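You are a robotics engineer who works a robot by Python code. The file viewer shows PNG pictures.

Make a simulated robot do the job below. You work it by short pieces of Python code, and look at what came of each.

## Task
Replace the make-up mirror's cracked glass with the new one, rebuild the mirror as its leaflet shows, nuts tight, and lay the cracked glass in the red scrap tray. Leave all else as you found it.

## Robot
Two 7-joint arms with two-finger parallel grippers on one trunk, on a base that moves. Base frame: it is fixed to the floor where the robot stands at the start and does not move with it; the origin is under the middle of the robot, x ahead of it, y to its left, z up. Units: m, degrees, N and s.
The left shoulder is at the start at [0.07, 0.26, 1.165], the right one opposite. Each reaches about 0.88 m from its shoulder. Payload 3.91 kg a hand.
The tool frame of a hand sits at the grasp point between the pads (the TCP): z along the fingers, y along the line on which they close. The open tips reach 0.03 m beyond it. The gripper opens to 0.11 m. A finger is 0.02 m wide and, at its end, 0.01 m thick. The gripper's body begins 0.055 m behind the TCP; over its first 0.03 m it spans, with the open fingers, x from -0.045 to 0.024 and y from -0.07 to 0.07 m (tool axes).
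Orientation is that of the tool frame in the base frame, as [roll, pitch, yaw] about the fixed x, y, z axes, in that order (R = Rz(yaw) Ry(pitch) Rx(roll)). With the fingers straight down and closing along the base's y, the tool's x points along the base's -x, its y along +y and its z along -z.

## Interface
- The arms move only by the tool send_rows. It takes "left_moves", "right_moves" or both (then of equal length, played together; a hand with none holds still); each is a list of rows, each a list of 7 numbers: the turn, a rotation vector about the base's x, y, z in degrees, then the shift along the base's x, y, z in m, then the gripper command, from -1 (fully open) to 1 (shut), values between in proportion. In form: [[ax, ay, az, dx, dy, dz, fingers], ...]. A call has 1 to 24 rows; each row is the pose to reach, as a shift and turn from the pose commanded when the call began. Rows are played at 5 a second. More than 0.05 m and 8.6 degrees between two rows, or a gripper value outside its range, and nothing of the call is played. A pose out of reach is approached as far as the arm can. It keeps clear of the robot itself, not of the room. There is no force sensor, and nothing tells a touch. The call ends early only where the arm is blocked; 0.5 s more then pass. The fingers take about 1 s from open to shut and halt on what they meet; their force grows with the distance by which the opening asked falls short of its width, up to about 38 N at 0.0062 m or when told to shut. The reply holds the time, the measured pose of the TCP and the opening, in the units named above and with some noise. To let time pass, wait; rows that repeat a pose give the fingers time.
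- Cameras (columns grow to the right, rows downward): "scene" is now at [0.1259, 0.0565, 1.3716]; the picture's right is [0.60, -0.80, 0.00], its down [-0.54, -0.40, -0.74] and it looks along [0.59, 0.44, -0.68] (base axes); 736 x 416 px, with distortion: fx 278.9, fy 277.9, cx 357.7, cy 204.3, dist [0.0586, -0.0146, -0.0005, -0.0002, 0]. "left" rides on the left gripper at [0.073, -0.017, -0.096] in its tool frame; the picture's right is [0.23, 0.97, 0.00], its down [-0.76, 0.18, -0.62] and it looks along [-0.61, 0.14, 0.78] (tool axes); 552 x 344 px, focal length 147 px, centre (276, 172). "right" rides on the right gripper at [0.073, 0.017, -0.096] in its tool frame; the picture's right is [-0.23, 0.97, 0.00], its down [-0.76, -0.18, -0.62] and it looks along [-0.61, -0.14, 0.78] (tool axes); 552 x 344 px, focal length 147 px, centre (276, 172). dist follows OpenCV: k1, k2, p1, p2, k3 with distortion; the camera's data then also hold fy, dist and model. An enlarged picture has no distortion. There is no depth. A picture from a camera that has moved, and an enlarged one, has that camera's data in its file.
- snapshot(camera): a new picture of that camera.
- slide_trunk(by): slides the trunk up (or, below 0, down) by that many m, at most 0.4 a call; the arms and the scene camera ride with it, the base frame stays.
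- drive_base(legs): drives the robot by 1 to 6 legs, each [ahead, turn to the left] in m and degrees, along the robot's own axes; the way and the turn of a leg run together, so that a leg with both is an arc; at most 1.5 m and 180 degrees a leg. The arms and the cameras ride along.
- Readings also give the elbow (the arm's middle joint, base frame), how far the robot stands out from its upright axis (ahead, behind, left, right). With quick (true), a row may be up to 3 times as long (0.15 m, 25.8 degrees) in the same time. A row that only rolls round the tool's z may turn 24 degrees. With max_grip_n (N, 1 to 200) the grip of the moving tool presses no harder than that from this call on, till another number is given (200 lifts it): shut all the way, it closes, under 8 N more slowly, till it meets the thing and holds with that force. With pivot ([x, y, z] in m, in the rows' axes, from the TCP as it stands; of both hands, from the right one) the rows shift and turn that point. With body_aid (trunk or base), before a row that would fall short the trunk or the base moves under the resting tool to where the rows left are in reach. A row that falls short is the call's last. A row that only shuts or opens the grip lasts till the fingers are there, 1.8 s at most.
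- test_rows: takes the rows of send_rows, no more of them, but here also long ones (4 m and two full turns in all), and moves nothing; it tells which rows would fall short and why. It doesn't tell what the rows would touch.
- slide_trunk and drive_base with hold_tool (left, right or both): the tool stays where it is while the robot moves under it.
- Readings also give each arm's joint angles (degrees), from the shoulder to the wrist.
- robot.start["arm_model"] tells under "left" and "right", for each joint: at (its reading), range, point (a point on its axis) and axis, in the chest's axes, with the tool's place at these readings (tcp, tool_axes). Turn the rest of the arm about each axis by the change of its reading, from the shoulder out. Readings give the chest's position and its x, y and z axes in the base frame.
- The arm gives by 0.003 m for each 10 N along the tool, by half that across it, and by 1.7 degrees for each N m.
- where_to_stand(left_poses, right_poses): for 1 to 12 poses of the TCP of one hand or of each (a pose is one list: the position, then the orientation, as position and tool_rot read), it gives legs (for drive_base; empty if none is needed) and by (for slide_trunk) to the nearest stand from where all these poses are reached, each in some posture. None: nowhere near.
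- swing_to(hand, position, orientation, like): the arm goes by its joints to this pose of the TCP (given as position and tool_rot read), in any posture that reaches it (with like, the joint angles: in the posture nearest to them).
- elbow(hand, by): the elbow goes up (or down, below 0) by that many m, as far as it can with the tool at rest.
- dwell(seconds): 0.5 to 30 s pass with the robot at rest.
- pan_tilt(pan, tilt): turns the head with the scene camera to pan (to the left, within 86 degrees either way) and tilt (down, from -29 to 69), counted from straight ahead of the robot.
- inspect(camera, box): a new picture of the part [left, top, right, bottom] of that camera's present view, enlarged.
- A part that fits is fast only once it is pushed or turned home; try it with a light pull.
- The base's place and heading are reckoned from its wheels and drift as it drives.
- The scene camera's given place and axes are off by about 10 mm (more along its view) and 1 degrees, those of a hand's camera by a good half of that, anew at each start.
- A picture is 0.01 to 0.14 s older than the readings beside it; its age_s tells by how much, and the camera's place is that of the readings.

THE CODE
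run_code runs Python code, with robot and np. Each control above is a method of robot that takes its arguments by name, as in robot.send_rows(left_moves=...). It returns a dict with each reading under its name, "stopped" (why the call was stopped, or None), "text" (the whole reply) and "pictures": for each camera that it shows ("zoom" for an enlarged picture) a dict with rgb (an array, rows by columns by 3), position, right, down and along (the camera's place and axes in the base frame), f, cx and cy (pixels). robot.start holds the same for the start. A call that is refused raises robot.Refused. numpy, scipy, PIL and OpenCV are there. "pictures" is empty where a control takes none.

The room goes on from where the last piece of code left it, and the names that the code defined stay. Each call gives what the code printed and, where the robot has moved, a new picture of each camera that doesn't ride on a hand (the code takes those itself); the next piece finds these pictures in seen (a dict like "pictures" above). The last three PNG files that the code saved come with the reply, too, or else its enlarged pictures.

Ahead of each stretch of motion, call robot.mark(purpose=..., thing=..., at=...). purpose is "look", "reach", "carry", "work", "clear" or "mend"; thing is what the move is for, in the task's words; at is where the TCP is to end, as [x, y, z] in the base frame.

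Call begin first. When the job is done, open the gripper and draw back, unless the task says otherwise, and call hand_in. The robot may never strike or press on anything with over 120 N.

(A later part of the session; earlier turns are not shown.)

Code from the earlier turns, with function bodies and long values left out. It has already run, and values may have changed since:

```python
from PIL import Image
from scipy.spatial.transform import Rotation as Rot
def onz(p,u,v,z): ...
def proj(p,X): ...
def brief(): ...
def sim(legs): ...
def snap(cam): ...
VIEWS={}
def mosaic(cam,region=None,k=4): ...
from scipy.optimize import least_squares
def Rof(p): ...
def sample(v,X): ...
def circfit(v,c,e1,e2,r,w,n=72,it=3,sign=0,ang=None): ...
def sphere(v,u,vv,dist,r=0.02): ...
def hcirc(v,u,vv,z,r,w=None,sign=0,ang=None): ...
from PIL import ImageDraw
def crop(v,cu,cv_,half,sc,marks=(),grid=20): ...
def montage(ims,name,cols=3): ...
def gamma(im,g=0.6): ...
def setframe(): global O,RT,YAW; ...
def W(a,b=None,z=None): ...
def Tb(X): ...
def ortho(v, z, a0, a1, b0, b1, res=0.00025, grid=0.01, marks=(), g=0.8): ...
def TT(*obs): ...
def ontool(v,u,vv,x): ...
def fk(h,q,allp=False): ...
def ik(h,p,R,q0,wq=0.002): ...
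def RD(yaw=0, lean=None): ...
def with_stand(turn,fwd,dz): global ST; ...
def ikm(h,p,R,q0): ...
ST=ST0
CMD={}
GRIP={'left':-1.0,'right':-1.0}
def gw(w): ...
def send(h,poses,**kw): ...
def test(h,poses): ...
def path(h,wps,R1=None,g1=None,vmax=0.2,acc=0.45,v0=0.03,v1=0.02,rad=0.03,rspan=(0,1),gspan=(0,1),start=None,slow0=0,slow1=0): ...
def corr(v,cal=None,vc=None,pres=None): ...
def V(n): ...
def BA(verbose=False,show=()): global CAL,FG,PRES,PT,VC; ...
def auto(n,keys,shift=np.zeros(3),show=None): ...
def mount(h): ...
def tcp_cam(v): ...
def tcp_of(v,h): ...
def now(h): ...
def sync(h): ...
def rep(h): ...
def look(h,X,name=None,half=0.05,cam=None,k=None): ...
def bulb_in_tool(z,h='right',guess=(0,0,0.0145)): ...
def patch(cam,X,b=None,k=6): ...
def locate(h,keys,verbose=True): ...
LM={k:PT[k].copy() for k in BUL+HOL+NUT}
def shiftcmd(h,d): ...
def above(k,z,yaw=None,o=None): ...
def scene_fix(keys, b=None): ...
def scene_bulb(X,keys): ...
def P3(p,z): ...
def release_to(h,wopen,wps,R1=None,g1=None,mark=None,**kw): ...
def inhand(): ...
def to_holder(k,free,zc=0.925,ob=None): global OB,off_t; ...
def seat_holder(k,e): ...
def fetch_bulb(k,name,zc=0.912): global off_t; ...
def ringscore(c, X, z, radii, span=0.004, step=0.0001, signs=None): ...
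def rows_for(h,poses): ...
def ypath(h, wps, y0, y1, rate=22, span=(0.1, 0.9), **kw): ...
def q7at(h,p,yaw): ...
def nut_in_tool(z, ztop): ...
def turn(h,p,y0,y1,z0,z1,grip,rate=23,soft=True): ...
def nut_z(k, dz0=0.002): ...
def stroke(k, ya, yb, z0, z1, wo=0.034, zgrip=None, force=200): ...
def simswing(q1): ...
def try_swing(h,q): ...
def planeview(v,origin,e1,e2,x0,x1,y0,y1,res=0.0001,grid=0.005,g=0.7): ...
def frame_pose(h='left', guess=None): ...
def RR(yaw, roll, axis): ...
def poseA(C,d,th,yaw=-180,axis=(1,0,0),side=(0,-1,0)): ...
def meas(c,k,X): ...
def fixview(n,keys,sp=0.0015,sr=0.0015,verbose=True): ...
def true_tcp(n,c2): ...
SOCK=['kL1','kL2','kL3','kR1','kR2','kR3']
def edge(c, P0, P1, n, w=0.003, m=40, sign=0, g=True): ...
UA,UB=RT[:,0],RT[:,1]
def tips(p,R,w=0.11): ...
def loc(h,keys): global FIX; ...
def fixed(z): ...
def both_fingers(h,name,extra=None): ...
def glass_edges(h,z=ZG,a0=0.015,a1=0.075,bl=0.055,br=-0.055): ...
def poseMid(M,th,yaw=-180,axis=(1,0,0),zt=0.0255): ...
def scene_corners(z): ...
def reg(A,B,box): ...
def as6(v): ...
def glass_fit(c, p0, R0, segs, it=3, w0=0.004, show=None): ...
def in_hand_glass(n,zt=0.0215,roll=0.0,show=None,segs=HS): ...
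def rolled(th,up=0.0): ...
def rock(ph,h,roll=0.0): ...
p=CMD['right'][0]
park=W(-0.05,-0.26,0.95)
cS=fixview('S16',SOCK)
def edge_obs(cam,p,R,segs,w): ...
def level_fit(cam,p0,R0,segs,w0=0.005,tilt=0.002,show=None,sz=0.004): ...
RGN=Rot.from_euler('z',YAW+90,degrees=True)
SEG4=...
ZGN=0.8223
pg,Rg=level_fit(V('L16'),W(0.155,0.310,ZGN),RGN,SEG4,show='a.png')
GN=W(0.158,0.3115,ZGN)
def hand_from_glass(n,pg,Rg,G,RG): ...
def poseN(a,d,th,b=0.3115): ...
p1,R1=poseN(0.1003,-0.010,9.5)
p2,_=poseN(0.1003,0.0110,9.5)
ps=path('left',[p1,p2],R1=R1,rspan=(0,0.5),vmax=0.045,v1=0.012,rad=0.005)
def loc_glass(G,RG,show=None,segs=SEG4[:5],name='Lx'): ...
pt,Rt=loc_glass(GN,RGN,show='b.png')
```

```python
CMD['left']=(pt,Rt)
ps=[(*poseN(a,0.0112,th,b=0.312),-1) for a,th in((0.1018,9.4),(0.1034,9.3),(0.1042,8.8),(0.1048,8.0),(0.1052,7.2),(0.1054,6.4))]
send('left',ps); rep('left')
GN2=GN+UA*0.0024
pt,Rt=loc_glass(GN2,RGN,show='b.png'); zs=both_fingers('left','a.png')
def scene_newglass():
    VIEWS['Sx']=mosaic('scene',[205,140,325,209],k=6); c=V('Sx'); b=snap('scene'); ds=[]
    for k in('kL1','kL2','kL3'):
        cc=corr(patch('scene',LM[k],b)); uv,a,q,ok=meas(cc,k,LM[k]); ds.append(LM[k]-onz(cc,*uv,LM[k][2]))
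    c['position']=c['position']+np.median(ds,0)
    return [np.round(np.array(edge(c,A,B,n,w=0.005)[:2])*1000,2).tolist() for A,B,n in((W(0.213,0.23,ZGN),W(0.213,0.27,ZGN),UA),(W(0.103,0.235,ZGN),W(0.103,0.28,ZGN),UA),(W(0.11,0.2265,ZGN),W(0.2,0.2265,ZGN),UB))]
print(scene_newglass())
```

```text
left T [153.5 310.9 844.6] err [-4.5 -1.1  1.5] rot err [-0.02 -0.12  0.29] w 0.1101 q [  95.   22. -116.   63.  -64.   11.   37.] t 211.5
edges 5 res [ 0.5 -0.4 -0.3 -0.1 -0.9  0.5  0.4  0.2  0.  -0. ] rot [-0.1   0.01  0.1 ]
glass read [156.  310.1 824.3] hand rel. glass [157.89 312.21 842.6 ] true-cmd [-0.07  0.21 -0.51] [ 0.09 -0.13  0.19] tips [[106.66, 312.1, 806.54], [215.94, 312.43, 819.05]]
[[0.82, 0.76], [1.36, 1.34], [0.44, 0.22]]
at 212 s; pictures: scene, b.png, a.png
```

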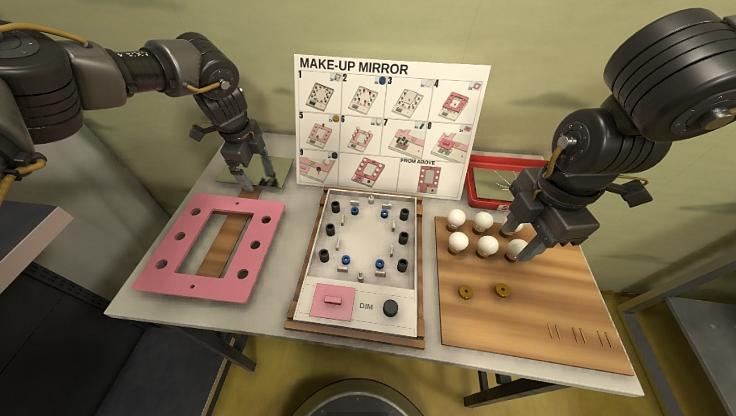

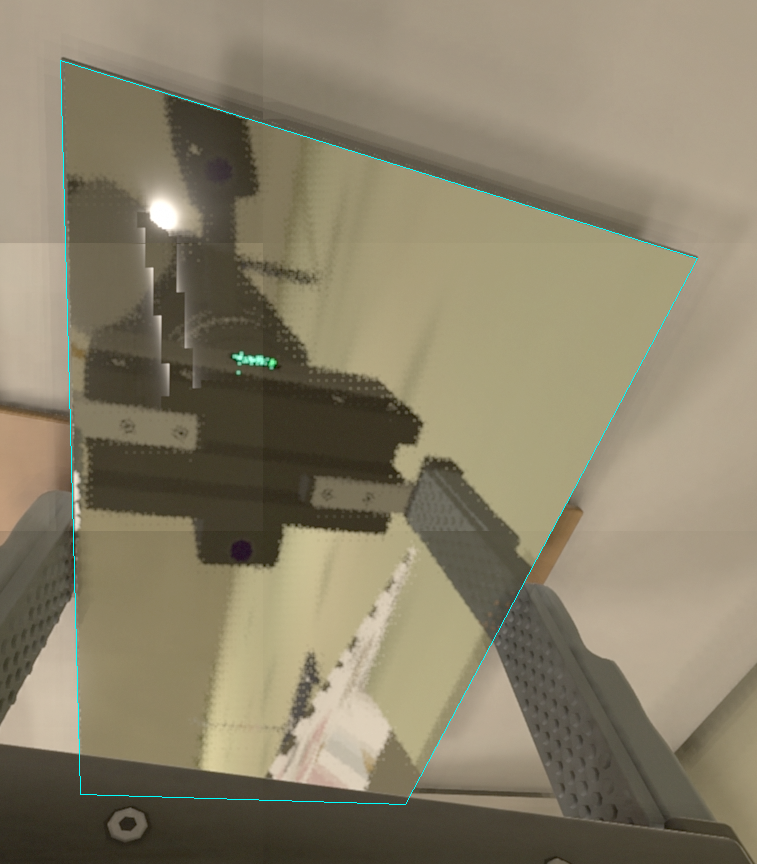

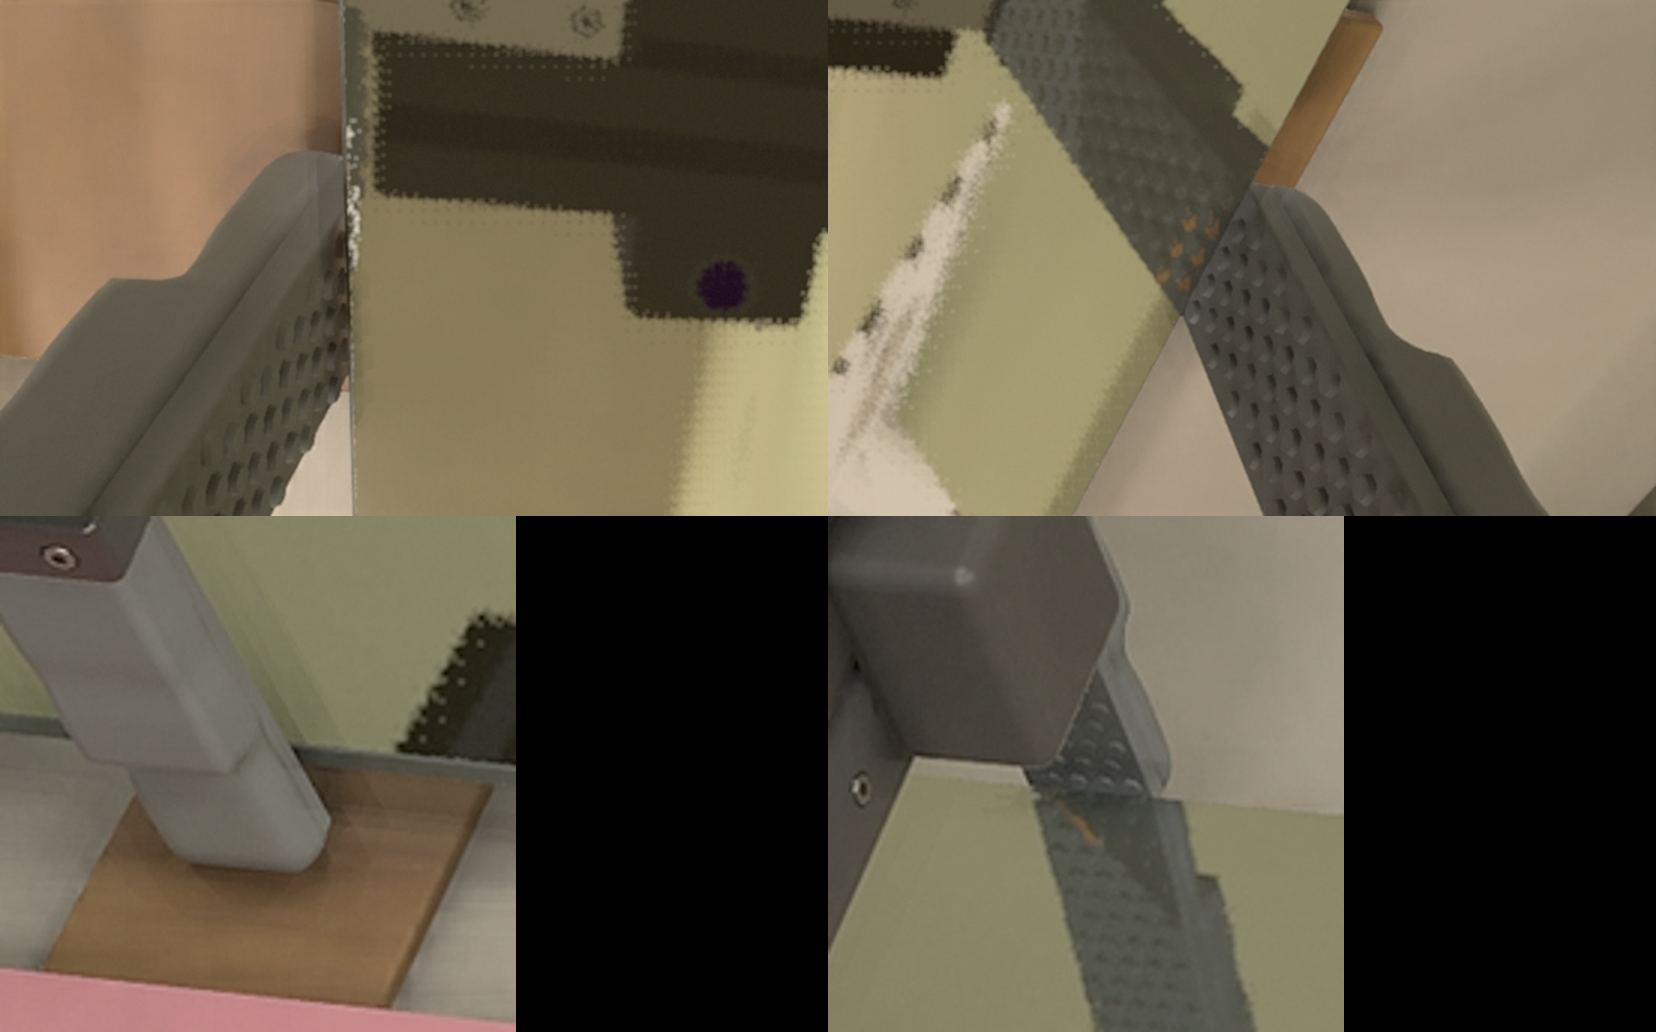

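```python
p0,R0=CMD['left']; piv=p0+R0.apply([0,0,0.03]); cand=[p0+R0.apply([0,y,0.03]) for y in(-0.055,0.055)]; piv=max(cand,key=lambda x:x[2])
Q=Rot.from_rotvec(UB*np.radians(1.0)); pH,RH=piv+Q.apply(p0-piv),Q*R0; print(tips(pH,RH))
send('left',[(pH,RH,-1)]); pt,Rt=loc_glass(GN2,RGN)
send('left',[(pH,RH,gw(0.095))],max_grip_n=15); pt,Rt=loc_glass(GN2,RGN); print(ST['left_gripper_width'])
GH_p=Rt.inv().apply(GN2-pt); GH_R=Rt.inv()*RGN; VIEWS['Lg0']=VIEWS['Lx']
robot.mark(purpose='carry',thing='new glass to the mirror',at=W(0,0.002,0.84).tolist())
send('left',[(pH+[0,0,dz],RH,gw(0.095)) for dz in(0.002,0.005,0.009)]); rep('left')
pt,Rt=loc_glass(GN2+[0,0,0.009],RGN,show='b.png'); print('in hand',GH_p*1000,Rt.inv().apply(GN2+[0,0,0.009]-pt)*1000); zs=both_fingers('left','a.png')
```

```text
[[106.45, 312.0, 809.08], [215.96, 312.0, 819.43]]
edges 5 res [-0.2  3.3 -0.5 -0.6 -0.9  0.6  0.5  0.1  0.1 -0.1] rot [-0.08  0.    0.22]
glass read [157.2 311.  825. ] hand rel. glass [158.18 312.   843.48] true-cmd [-0.2  -0.   -0.65] [-0.   -0.39  0.14] tips [[106.49, 311.87, 808.08], [215.93, 312.14, 819.18]]
edges 5 res [-0.4  1.4 -0.2 -0.2 -1.1  0.5  0.5  0.2  0.4 -0.5] rot [-0.07  0.01  0.22]
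glass read [157.4 311.1 824.9] hand rel. glass [158.1  312.06 843.74] true-cmd [-0.29  0.06 -0.38] [-0.01 -0.37  0.14] tips [[106.39, 311.92, 808.36], [215.83, 312.19, 819.42]]
0.1094
left T [152.9 310.8 853.8] err [-5.5 -1.2  0.6] rot err [-0.13 -0.17  0.3 ] w 0.1094 q [  96.   21. -116.   62.  -66.   13.   36.] t 213.6
edges 5 res [-0.3  0.7 -0.3  0.2 -0.8  0.1  1.1  0.2  0.6 -0.8] rot [-0.07  0.01  0.14]
glass read [155.1 310.2 832.2] hand rel. glass [158.26 312.05 852.88] true-cmd [-0.13  0.05 -0.24] [-0.06 -0.18  0.16] tips [[106.43, 311.87, 817.67], [215.91, 312.18, 828.37]]
in hand [-0.5564  0.1353 21.5625] [-0.5314  0.0341 21.6856]
at 214 s; pictures: scene, b.png, a.png
```

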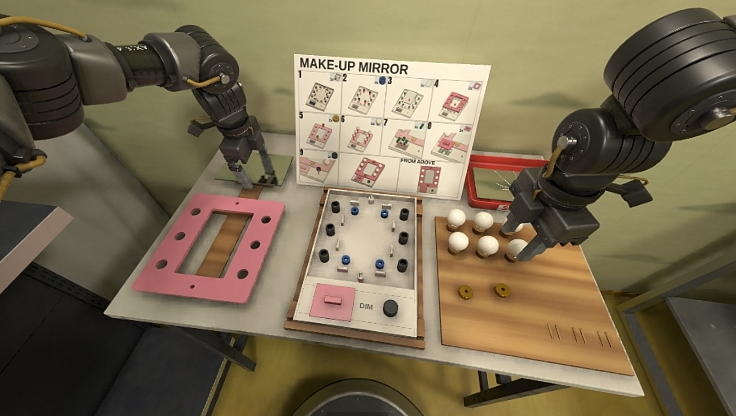

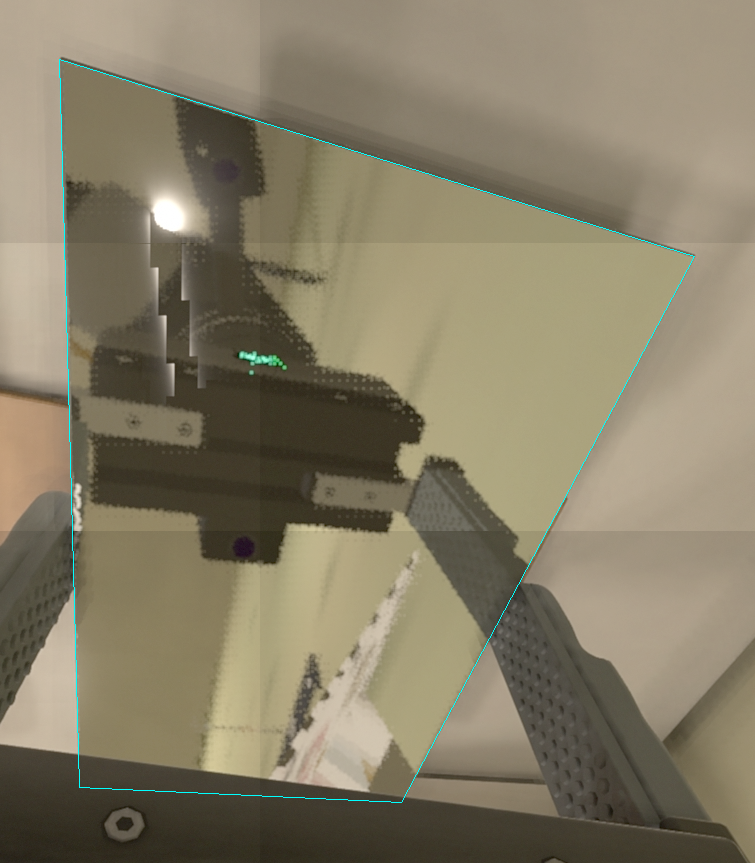

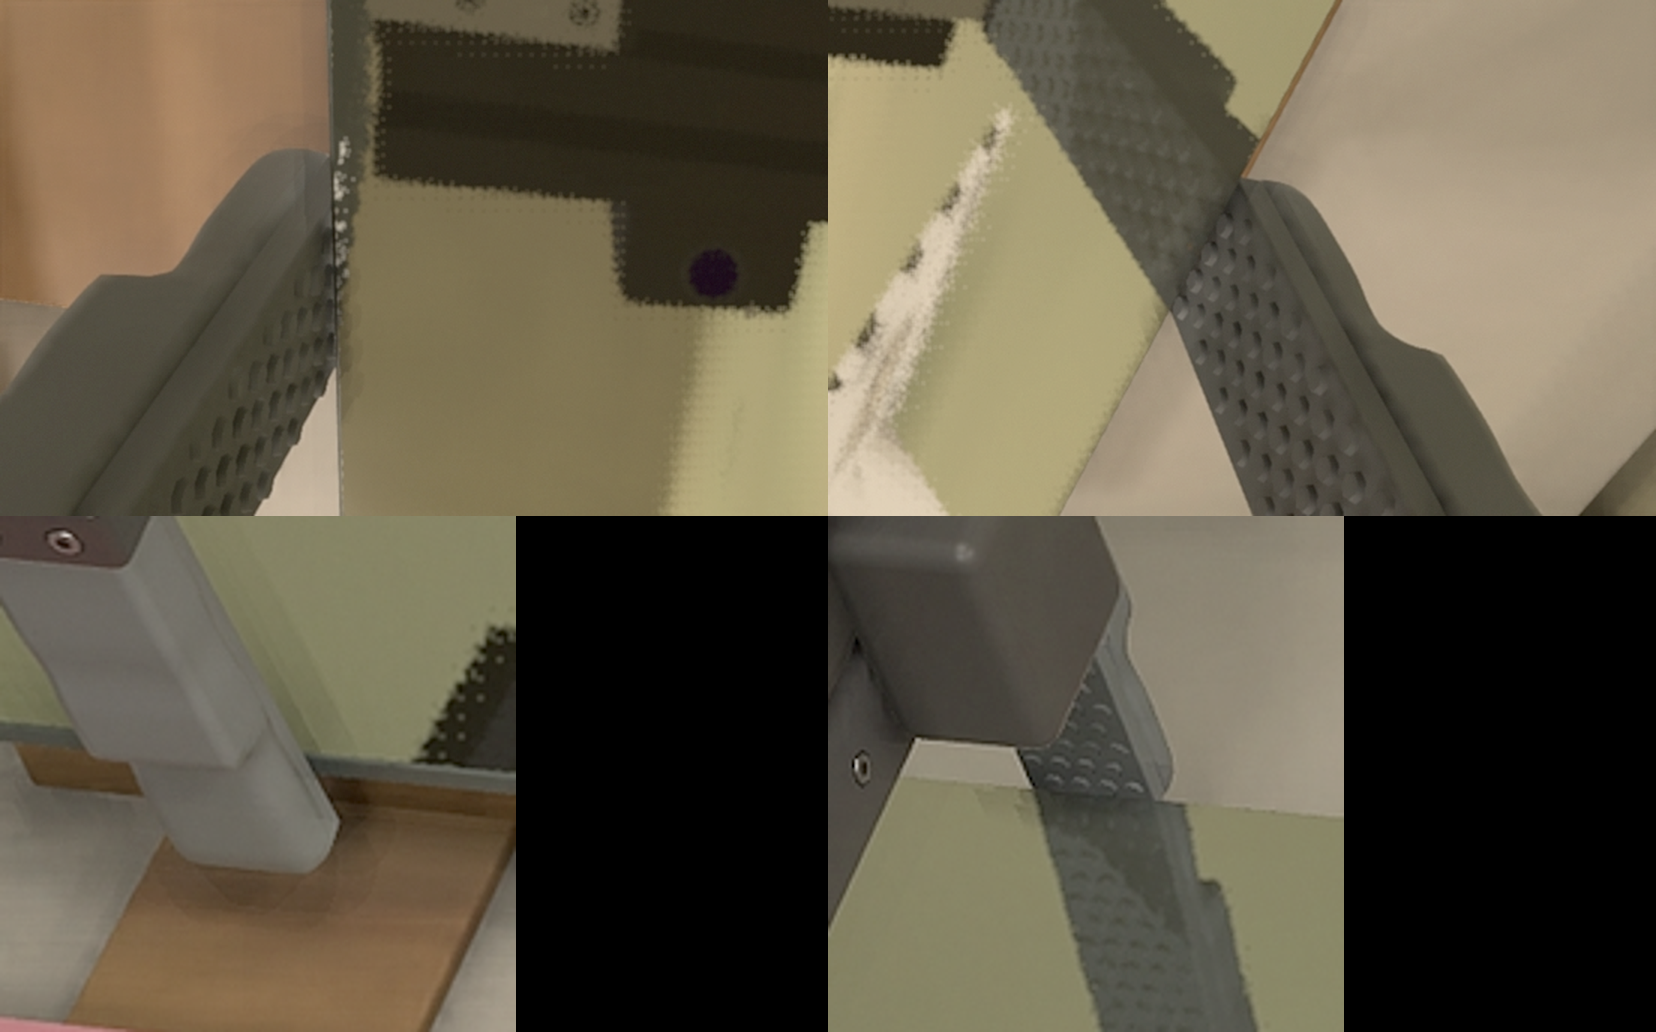

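```python
RGM=Rot.from_euler('z',YAW,degrees=True)
def hand_for_glass(G,RG=RGM):
    R=RG*GH_R.inv(); return np.array(G)-R.apply(GH_p),R
pM,RM=hand_for_glass(W(0,0,0.848)); print(Tb(pM),tips(pM,RM))
p=CMD['left'][0]; zc=pM[2]+0.014
ps=path('left',[P3(p,zc),W(0.03,0.28,zc),P3(pM,zc),pM],R1=RM,rspan=(0.16,0.85),rad=[0.015,0.06,0.012],v0=0.03,vmax=0.13,acc=0.22,v1=0.02)
print(len(ps),test('left',ps)); send('left',ps); rep('left')
pt,Rt=loc('left',SOCK)
VIEWS['L20']=mosaic('left',[130,0,430,230],k=4); Image.fromarray(VIEWS['L20']['rgb'][:920,520:1720]).save('a.png')
def glass_now(n):
    c=fixed(VIEWS[n]); G=pt+Rt.apply(GH_p); RG=Rt*GH_R
    pg,Rg=level_fit(c,G,RG,SEG4[:5],w0=0.002,show=None); print('glass at',(Tb(pg)*1000).round(2),'turn',np.degrees((Rg*RGM.inv()).as_rotvec()@RT).round(2),'predicted',(Tb(G)*1000).round(2),np.degrees((RG*RGM.inv()).as_rotvec()@RT).round(2)); return pg,Rg
pg,Rg=glass_now('L20')
s1_=look('left',W(0,0,0.83),'b.png',cam='scene',half=0.11)
```

```text
[0.0006 0.0023 0.8694] [[0.42, 54.01, 834.06], [0.69, -55.43, 845.12]]
19 every row is in reach
left T [ -2.6   0.6 870.9] err [-3.2 -1.7  1.4] rot err [-0.05  0.11  0.46] w 0.1094 q [ 100.   -0. -110.   96.  -63.    7.    0.] t 217.9
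true left [ -2.64  -0.01 870.19] true-cmd [-3.19 -2.32  0.75] [-0.1  -0.05  0.52] ['kL2', 'kL3', 'kR1', 'kR2', 'kR3'] res 4.4 w 0.1094
edges 5 res [ 0.2  0.1 -0.3 -0.3  3.6 -0.5 -0.9 -0.4 -1.   2.1] rot [-0.02 -0.11  0.07]
glass at [ -3.    -2.33 848.39] turn [-0.11 -0.16  0.6 ] predicted [ -3.15  -2.36 848.75] [-0.1  -0.05  0.52]
at 218 s; pictures: scene, a.png, b.png
```

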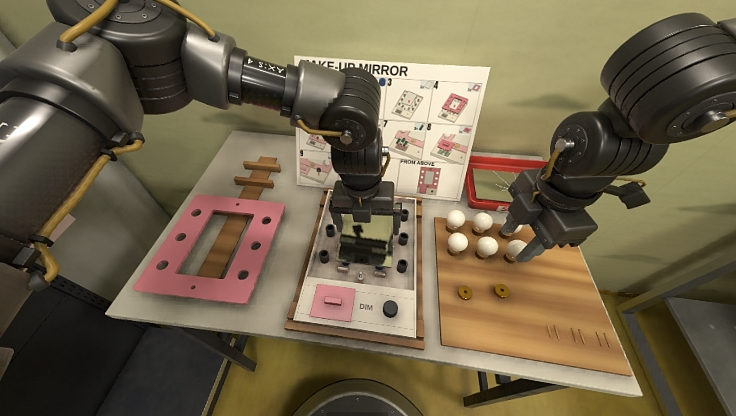

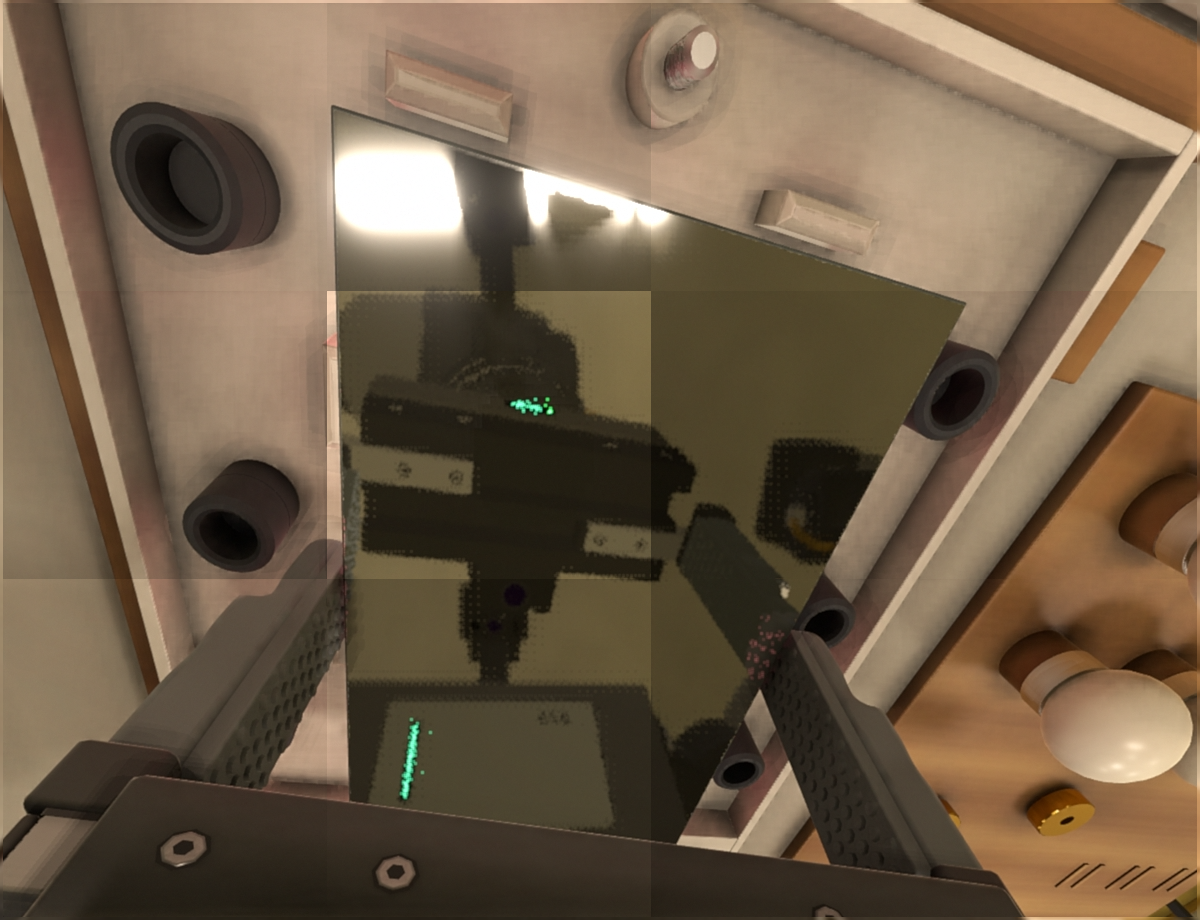

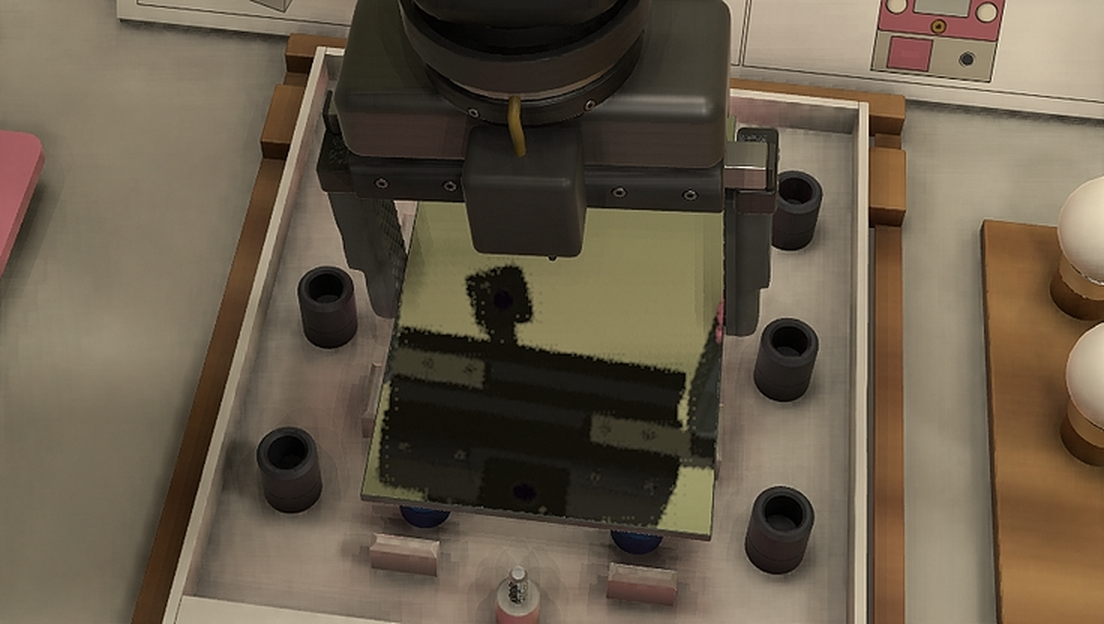

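```python
import inspect as _i
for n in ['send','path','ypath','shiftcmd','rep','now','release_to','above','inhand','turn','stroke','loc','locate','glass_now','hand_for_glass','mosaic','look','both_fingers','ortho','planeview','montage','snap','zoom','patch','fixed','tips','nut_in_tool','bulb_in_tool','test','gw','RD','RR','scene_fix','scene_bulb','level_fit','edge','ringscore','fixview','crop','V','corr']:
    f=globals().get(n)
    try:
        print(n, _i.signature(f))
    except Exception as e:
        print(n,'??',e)
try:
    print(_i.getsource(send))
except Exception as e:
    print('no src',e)
print(CMD); print(GRIP)
print(pt,Rt)
print(GH_p,GH_R)
print({k:(np.round(Tb(v[0])*1000,1) if hasattr(v[0],'__len__') else v, v[1:]) for k,v in LM.items()} if isinstance(list(LM.values())[0],(tuple,list)) else LM)
```

```text
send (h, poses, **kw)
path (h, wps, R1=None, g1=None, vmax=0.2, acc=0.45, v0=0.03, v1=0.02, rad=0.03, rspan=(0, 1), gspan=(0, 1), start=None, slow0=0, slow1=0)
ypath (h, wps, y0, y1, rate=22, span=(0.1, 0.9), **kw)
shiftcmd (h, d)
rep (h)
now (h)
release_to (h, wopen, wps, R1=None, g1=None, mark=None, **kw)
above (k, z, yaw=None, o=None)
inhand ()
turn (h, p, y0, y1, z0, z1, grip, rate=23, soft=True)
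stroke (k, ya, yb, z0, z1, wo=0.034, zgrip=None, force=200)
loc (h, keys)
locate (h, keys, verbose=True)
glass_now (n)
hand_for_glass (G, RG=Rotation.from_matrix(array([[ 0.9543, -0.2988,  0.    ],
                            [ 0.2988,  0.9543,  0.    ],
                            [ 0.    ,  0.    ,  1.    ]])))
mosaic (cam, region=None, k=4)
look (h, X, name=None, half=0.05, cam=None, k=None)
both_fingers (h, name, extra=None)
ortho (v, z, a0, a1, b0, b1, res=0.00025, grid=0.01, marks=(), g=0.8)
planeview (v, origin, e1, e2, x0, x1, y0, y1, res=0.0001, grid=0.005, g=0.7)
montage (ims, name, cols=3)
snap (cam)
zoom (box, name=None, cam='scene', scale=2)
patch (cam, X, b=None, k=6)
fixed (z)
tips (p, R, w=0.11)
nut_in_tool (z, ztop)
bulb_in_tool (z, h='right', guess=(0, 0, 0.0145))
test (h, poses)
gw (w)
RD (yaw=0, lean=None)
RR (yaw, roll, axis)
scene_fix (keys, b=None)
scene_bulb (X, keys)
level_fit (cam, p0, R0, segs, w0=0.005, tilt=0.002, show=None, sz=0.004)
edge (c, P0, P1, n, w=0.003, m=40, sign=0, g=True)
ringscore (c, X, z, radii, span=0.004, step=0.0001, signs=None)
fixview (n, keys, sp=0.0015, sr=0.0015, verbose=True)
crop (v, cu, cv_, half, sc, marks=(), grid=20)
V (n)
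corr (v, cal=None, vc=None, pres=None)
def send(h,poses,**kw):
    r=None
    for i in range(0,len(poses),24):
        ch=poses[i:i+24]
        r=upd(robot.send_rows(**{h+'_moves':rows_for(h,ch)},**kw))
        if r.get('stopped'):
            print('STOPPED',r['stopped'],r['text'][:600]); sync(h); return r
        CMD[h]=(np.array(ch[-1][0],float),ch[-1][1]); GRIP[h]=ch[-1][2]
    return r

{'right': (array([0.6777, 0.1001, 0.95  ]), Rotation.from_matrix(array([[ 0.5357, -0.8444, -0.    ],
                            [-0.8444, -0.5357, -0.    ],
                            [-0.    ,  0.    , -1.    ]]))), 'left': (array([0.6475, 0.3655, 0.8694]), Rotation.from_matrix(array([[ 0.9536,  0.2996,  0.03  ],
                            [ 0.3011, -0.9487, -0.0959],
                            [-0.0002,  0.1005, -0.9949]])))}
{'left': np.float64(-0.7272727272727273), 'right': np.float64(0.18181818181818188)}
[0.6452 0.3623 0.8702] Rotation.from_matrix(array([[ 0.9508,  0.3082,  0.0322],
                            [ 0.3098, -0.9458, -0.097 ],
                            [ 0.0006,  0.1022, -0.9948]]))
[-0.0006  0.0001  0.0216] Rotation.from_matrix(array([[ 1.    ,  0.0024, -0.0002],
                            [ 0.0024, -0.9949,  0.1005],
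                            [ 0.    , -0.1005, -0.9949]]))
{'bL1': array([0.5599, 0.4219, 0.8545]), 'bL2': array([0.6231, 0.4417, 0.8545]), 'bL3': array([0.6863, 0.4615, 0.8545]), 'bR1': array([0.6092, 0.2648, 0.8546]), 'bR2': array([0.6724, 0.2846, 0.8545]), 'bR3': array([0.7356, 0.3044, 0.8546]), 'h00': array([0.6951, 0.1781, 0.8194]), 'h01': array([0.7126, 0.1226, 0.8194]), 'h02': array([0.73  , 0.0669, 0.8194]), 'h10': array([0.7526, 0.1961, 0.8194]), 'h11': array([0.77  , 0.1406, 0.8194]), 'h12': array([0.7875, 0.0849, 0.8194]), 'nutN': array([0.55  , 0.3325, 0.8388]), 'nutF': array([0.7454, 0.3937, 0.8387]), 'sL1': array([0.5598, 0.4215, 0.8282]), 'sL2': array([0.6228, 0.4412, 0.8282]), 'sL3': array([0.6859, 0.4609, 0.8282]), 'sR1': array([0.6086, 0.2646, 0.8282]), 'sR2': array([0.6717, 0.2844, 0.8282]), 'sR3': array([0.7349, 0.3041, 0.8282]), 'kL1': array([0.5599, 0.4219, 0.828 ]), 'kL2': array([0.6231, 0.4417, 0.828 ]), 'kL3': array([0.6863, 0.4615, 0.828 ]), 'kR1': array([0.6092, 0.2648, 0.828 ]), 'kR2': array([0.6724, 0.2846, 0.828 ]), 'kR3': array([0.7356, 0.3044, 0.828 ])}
at 218 s; pictures: none, as the robot has not moved
```

```python
pt,Rt=loc('left',SOCK)
VIEWS['L21']=mosaic('left')
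pg,Rg=glass_now('L21')
im=gamma(Image.fromarray(VIEWS['L21']['rgb'])); im.thumbnail((1400,1400)); im.save('a.png')
z=look('left',W(0,0,0.83),'b.png',0.13,cam='scene')
```

```text
true left [ -2.68   0.05 870.19] true-cmd [-3.24 -2.25  0.75] [-0.11 -0.09  0.52] ['kL2', 'kL3', 'kR1', 'kR2', 'kR3'] res 3.7 w 0.1094
edges 5 res [ 0.2  0.1 -0.2 -0.4  3.8 -0.4 -1.5 -0.3 -1.   2.2] rot [-0.01 -0.11  0.07]
glass at [ -3.04  -2.26 848.38] turn [-0.13 -0.2   0.59] predicted [ -3.19  -2.3  848.76] [-0.11 -0.09  0.52]
at 218 s; pictures: a.png, b.png
```

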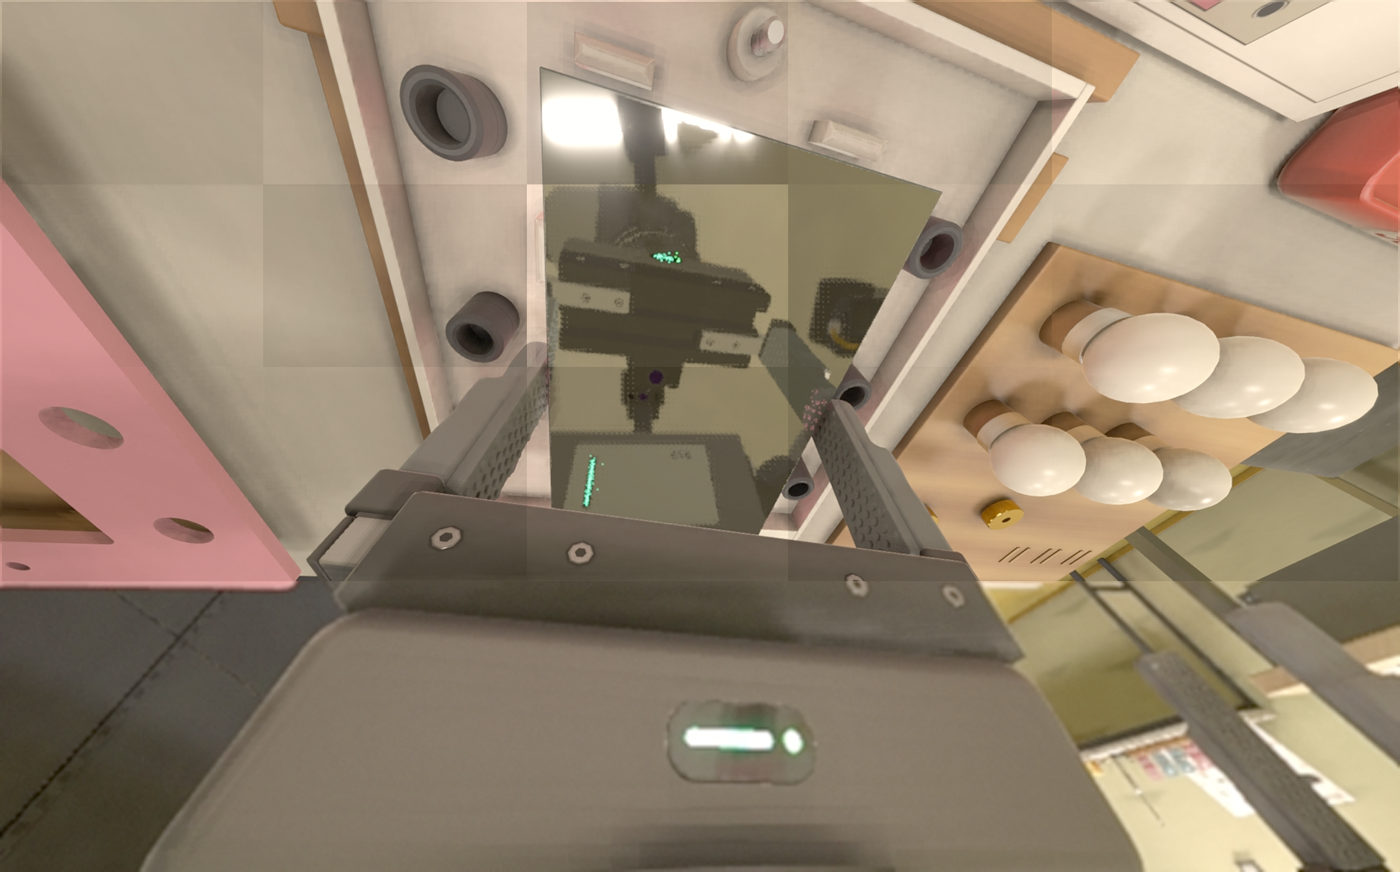

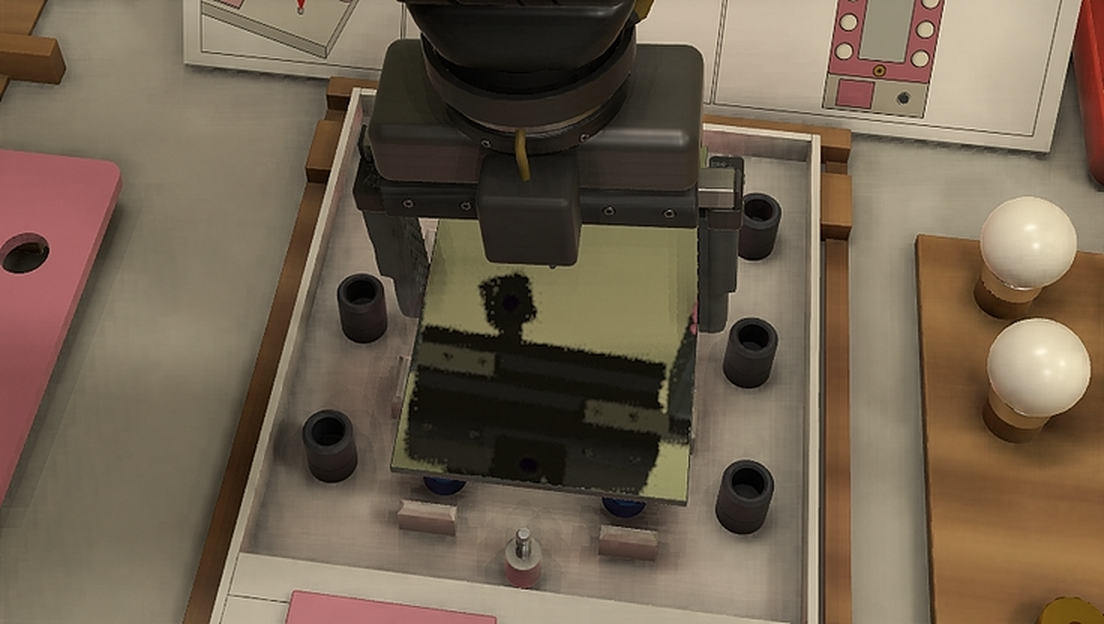

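```python
CMD['left']=(pt,Rt)
p1,R1=hand_for_glass(W(0,0,0.8275))
pm,_=hand_for_glass(W(0,0,0.838))
robot.mark(purpose='carry',thing='new glass',at=hand_for_glass(W(0,0,0.819))[0].tolist())
send('left',path('left',[pm,p1],R1=R1,vmax=0.04,rspan=(0,0.6),rad=0.005))
rep('left')
pt,Rt=loc('left',SOCK)
VIEWS['L22']=mosaic('left')
pg,Rg=glass_now('L22')
print(tips(pt,Rt))
im=gamma(Image.fromarray(VIEWS['L22']['rgb'])).crop((500,0,1700,900)); im.save('a.png')
z=look('left',W(0,0,0.82),'b.png',0.11,cam='scene')
```

```text
left T [  0.3   2.4 849.5] err [-0.3  0.1  0.5] rot err [-0.07  0.1   0.14] w 0.1094 q [  97.   -0. -112.   95.  -62.    6.   -2.] t 219.0
true left [ -0.     2.43 849.22] true-cmd [-0.56  0.13  0.28] [-0.19 -0.17  0.09] ['kL2', 'kL3', 'kR1', 'kR2', 'kR3'] res 2.6 w 0.1094
edges 4 res [-0.5  0.7  0.7 -0.5 -0.4 -0.  -0.1  0.1] rot [-0.   -0.06 -0.11]
glass at [ -0.06   0.04 827.49] turn [-0.19 -0.23 -0.01] predicted [ -0.49   0.05 827.79] [-0.19 -0.17  0.09]
[[-0.11, 54.02, 813.67], [0.3, -55.39, 825.09]]
at 219 s; pictures: scene, a.png, b.png
```

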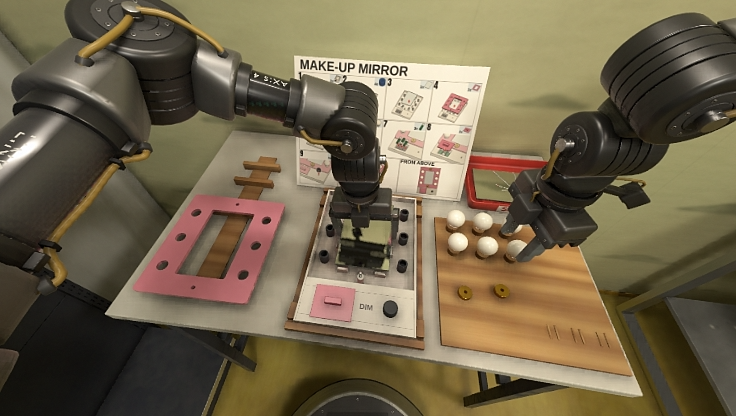

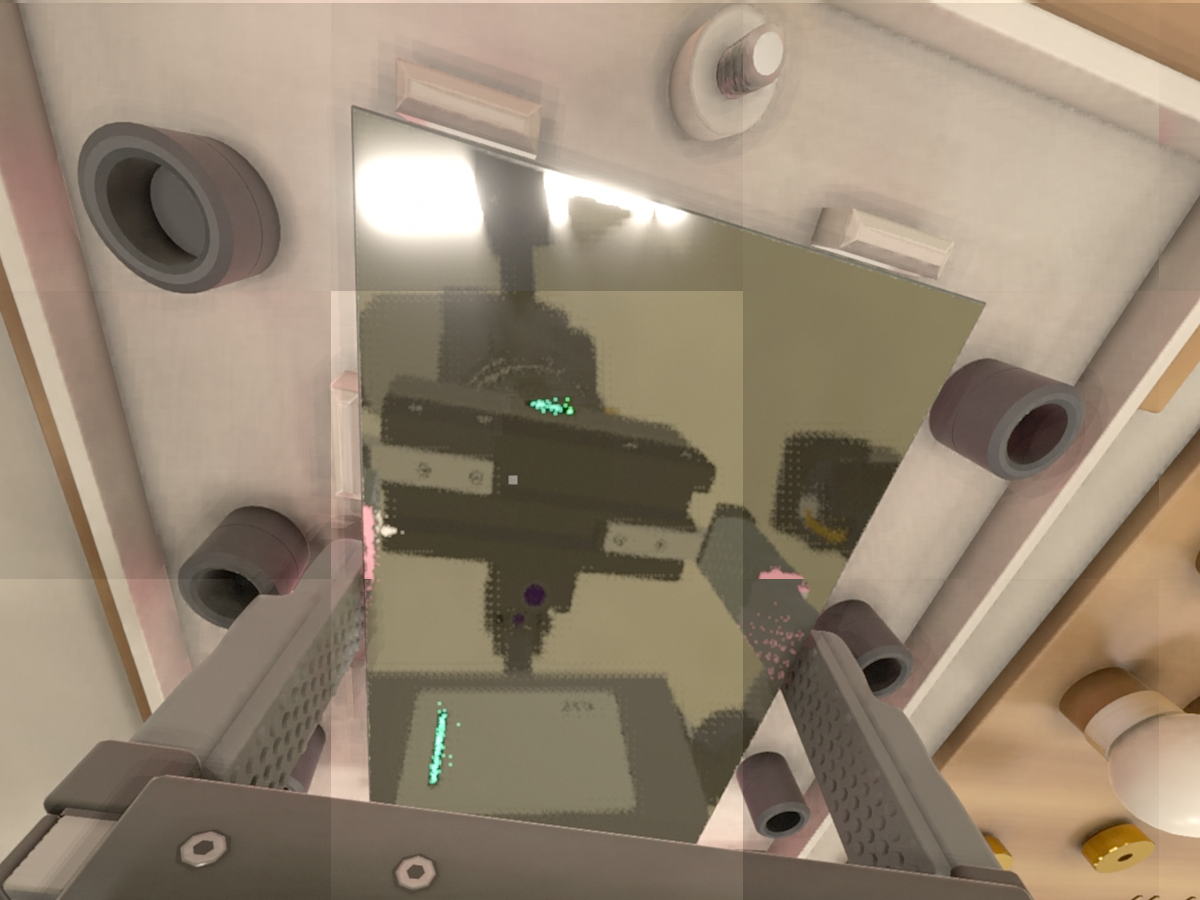

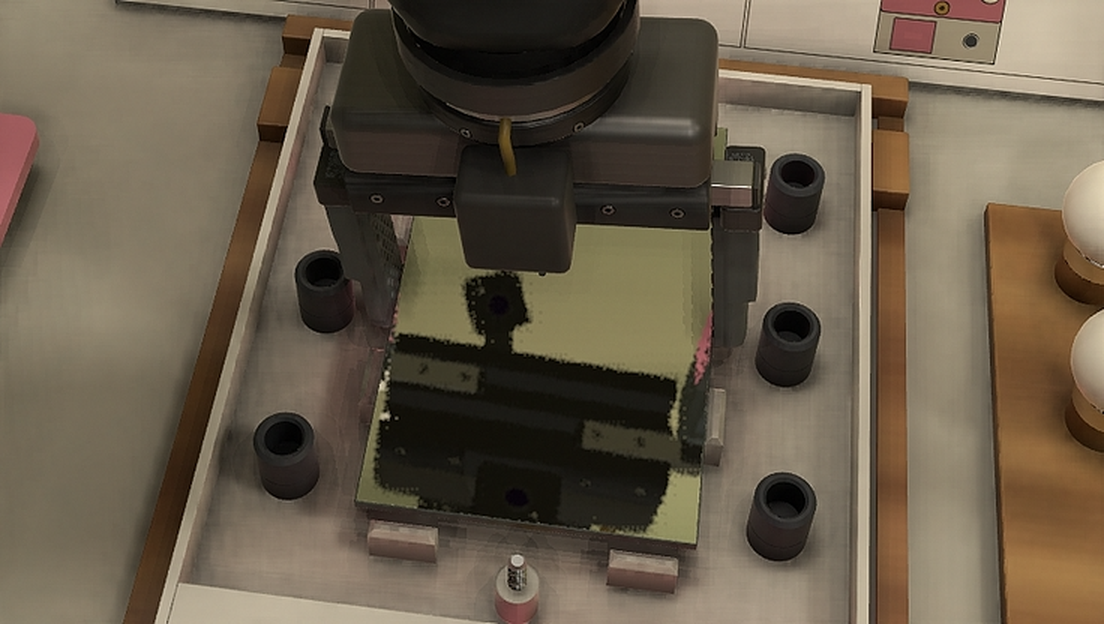

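```python
CMD['left']=(pt,Rt)
p1=pt+np.array([0,0,0.8188-0.8276])+UA*0.0002
send('left',path('left',[p1],vmax=0.015,v0=0.012,v1=0.008))
rep('left')
pt,Rt=loc('left',SOCK)
VIEWS['L23']=mosaic('left')
pg,Rg=glass_now('L23')
print(tips(pt,Rt))
im=gamma(Image.fromarray(VIEWS['L23']['rgb'])).crop((500,0,1700,900)); im.save('a.png')
z=look('left',W(0,0,0.82),'b.png',0.11,cam='scene')
```

```text
left T [ -0.7   4.4 841.7] err [-0.9  1.9  1.3] rot err [ 0.3   0.23 -0.23] w 0.1094 q [  98.   -1. -114.   95.  -60.    7.   -2.] t 220.1
true left [  0.55   2.43 841.63] true-cmd [ 0.35 -0.    1.21] [ 0.21  0.01 -0.06] ['kL2', 'kL3', 'kR1', 'kR2', 'kR3'] res 3.8 w 0.1094
edges 4 res [-0.1  0.1  0.3  0.3 -1.1 -0.2 -0.2  0.3] rot [-0.   -0.05 -0.1 ]
glass at [  0.42   0.09 819.93] turn [ 0.01 -0.21 -0.06] predicted [  0.05   0.13 820.19] [ 0.02 -0.16  0.03]
[[0.48, 54.14, 806.27], [0.78, -55.3, 817.3]]
at 220 s; pictures: scene, a.png, b.png
```

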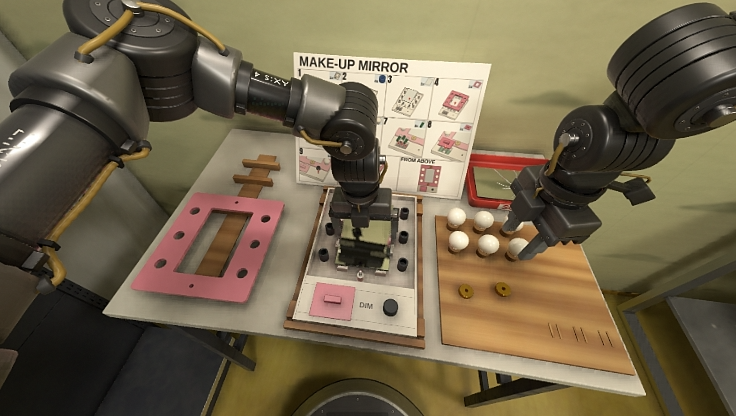

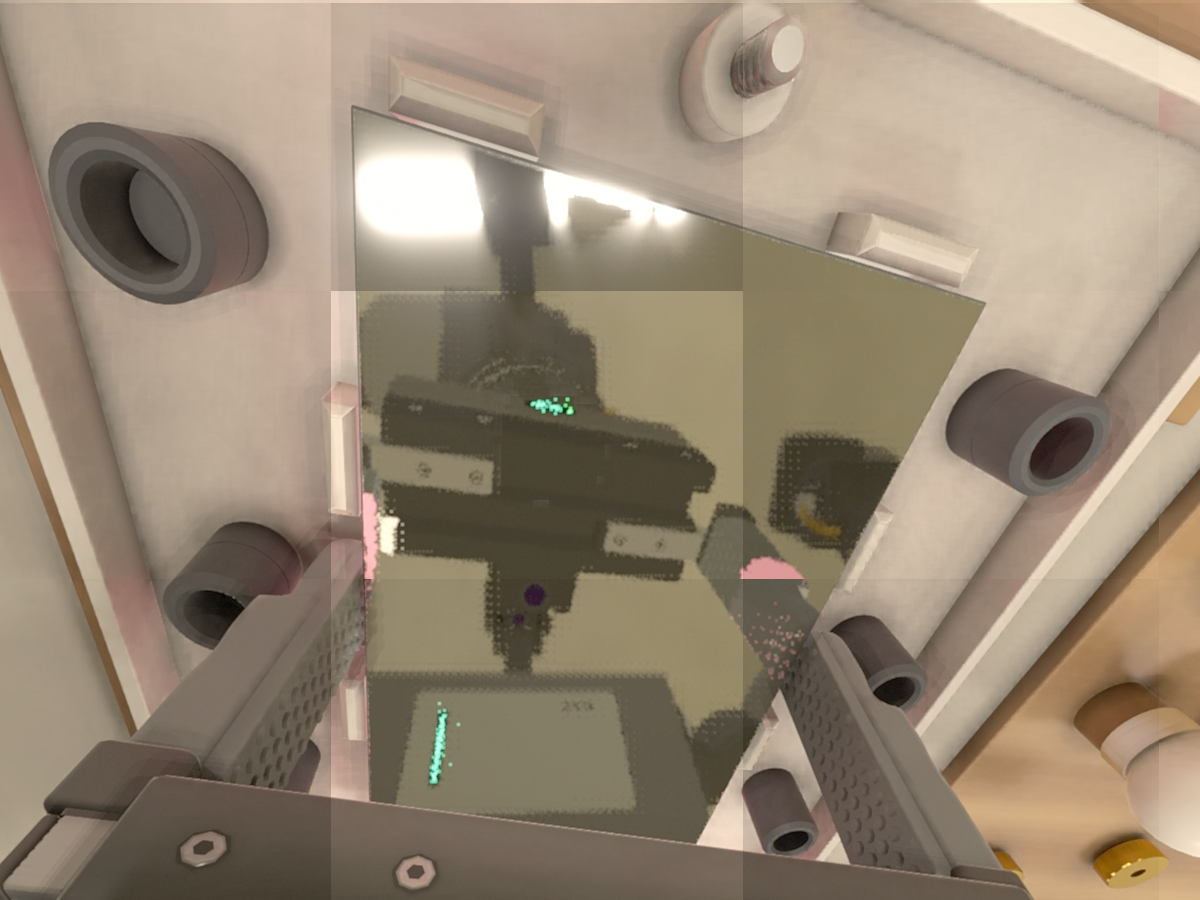

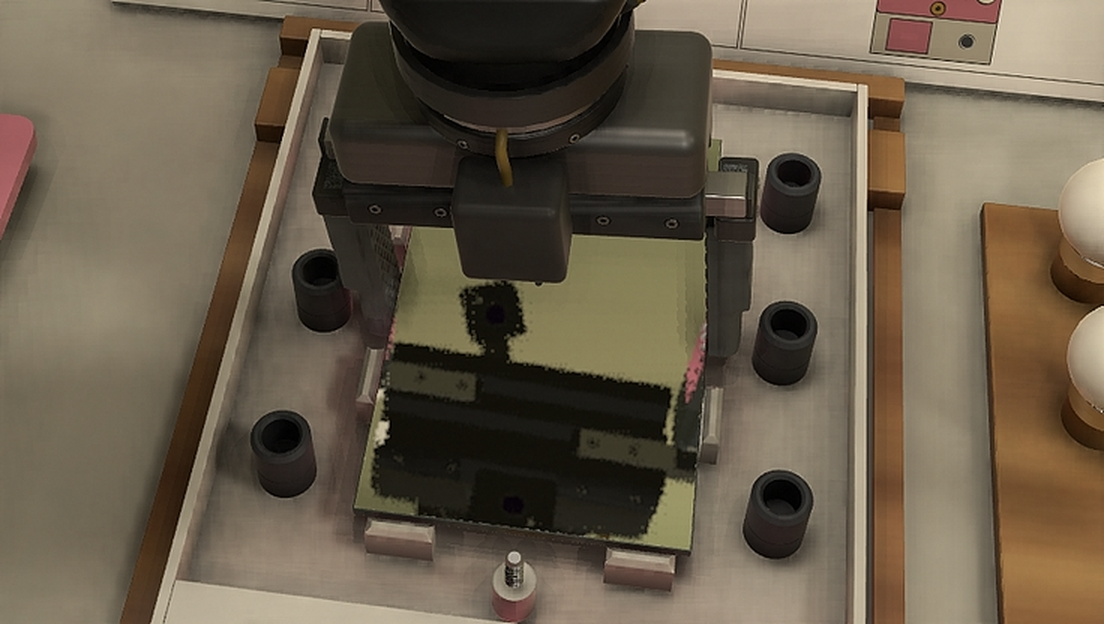

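```python
CMD['left']=(pt,Rt)
p1=pt+np.array([0,0,-0.0013])
send('left',[(p1,Rt,GRIP['left'])])
robot.mark(purpose='clear',thing='new glass',at=(p1+np.array([0,0,0.06])).tolist())
send('left',[(p1,Rt,-1)])
rep('left')
pt,Rt=loc('left',SOCK)
VIEWS['L24']=mosaic('left')
pg,Rg=glass_now('L24')
print(tips(pt,Rt))
im=gamma(Image.fromarray(VIEWS['L24']['rgb'])).crop((500,0,1700,900)); im.save('a.png')
both_fingers('left','b.png')
```

```text
left T [ -1.    4.5 840.2] err [-1.5  2.1 -0.2] rot err [ 0.23  0.14 -0.21] w 0.1098 q [  98.   -1. -114.   95.  -60.    6.   -2.] t 221.2
true left [  0.31   2.57 840.25] true-cmd [-0.23  0.14 -0.08] [ 0.12 -0.12 -0.11] ['kL2', 'kL3', 'kR1', 'kR2', 'kR3'] res 2.8 w 0.1098
edges 4 res [ 1.3 -3.3 -0.1  0.   0.1  0.1 -0.1  0.2] rot [-0.    0.03 -0.26]
glass at [  0.13  -0.21 817.57] turn [ 0.14 -0.25 -0.34] predicted [ -0.14   0.32 818.8 ] [ 0.14 -0.28 -0.08]
[[0.42, 54.36, 805.0], [0.49, -55.11, 815.79]]
at 221 s; pictures: scene, a.png, b.png
```

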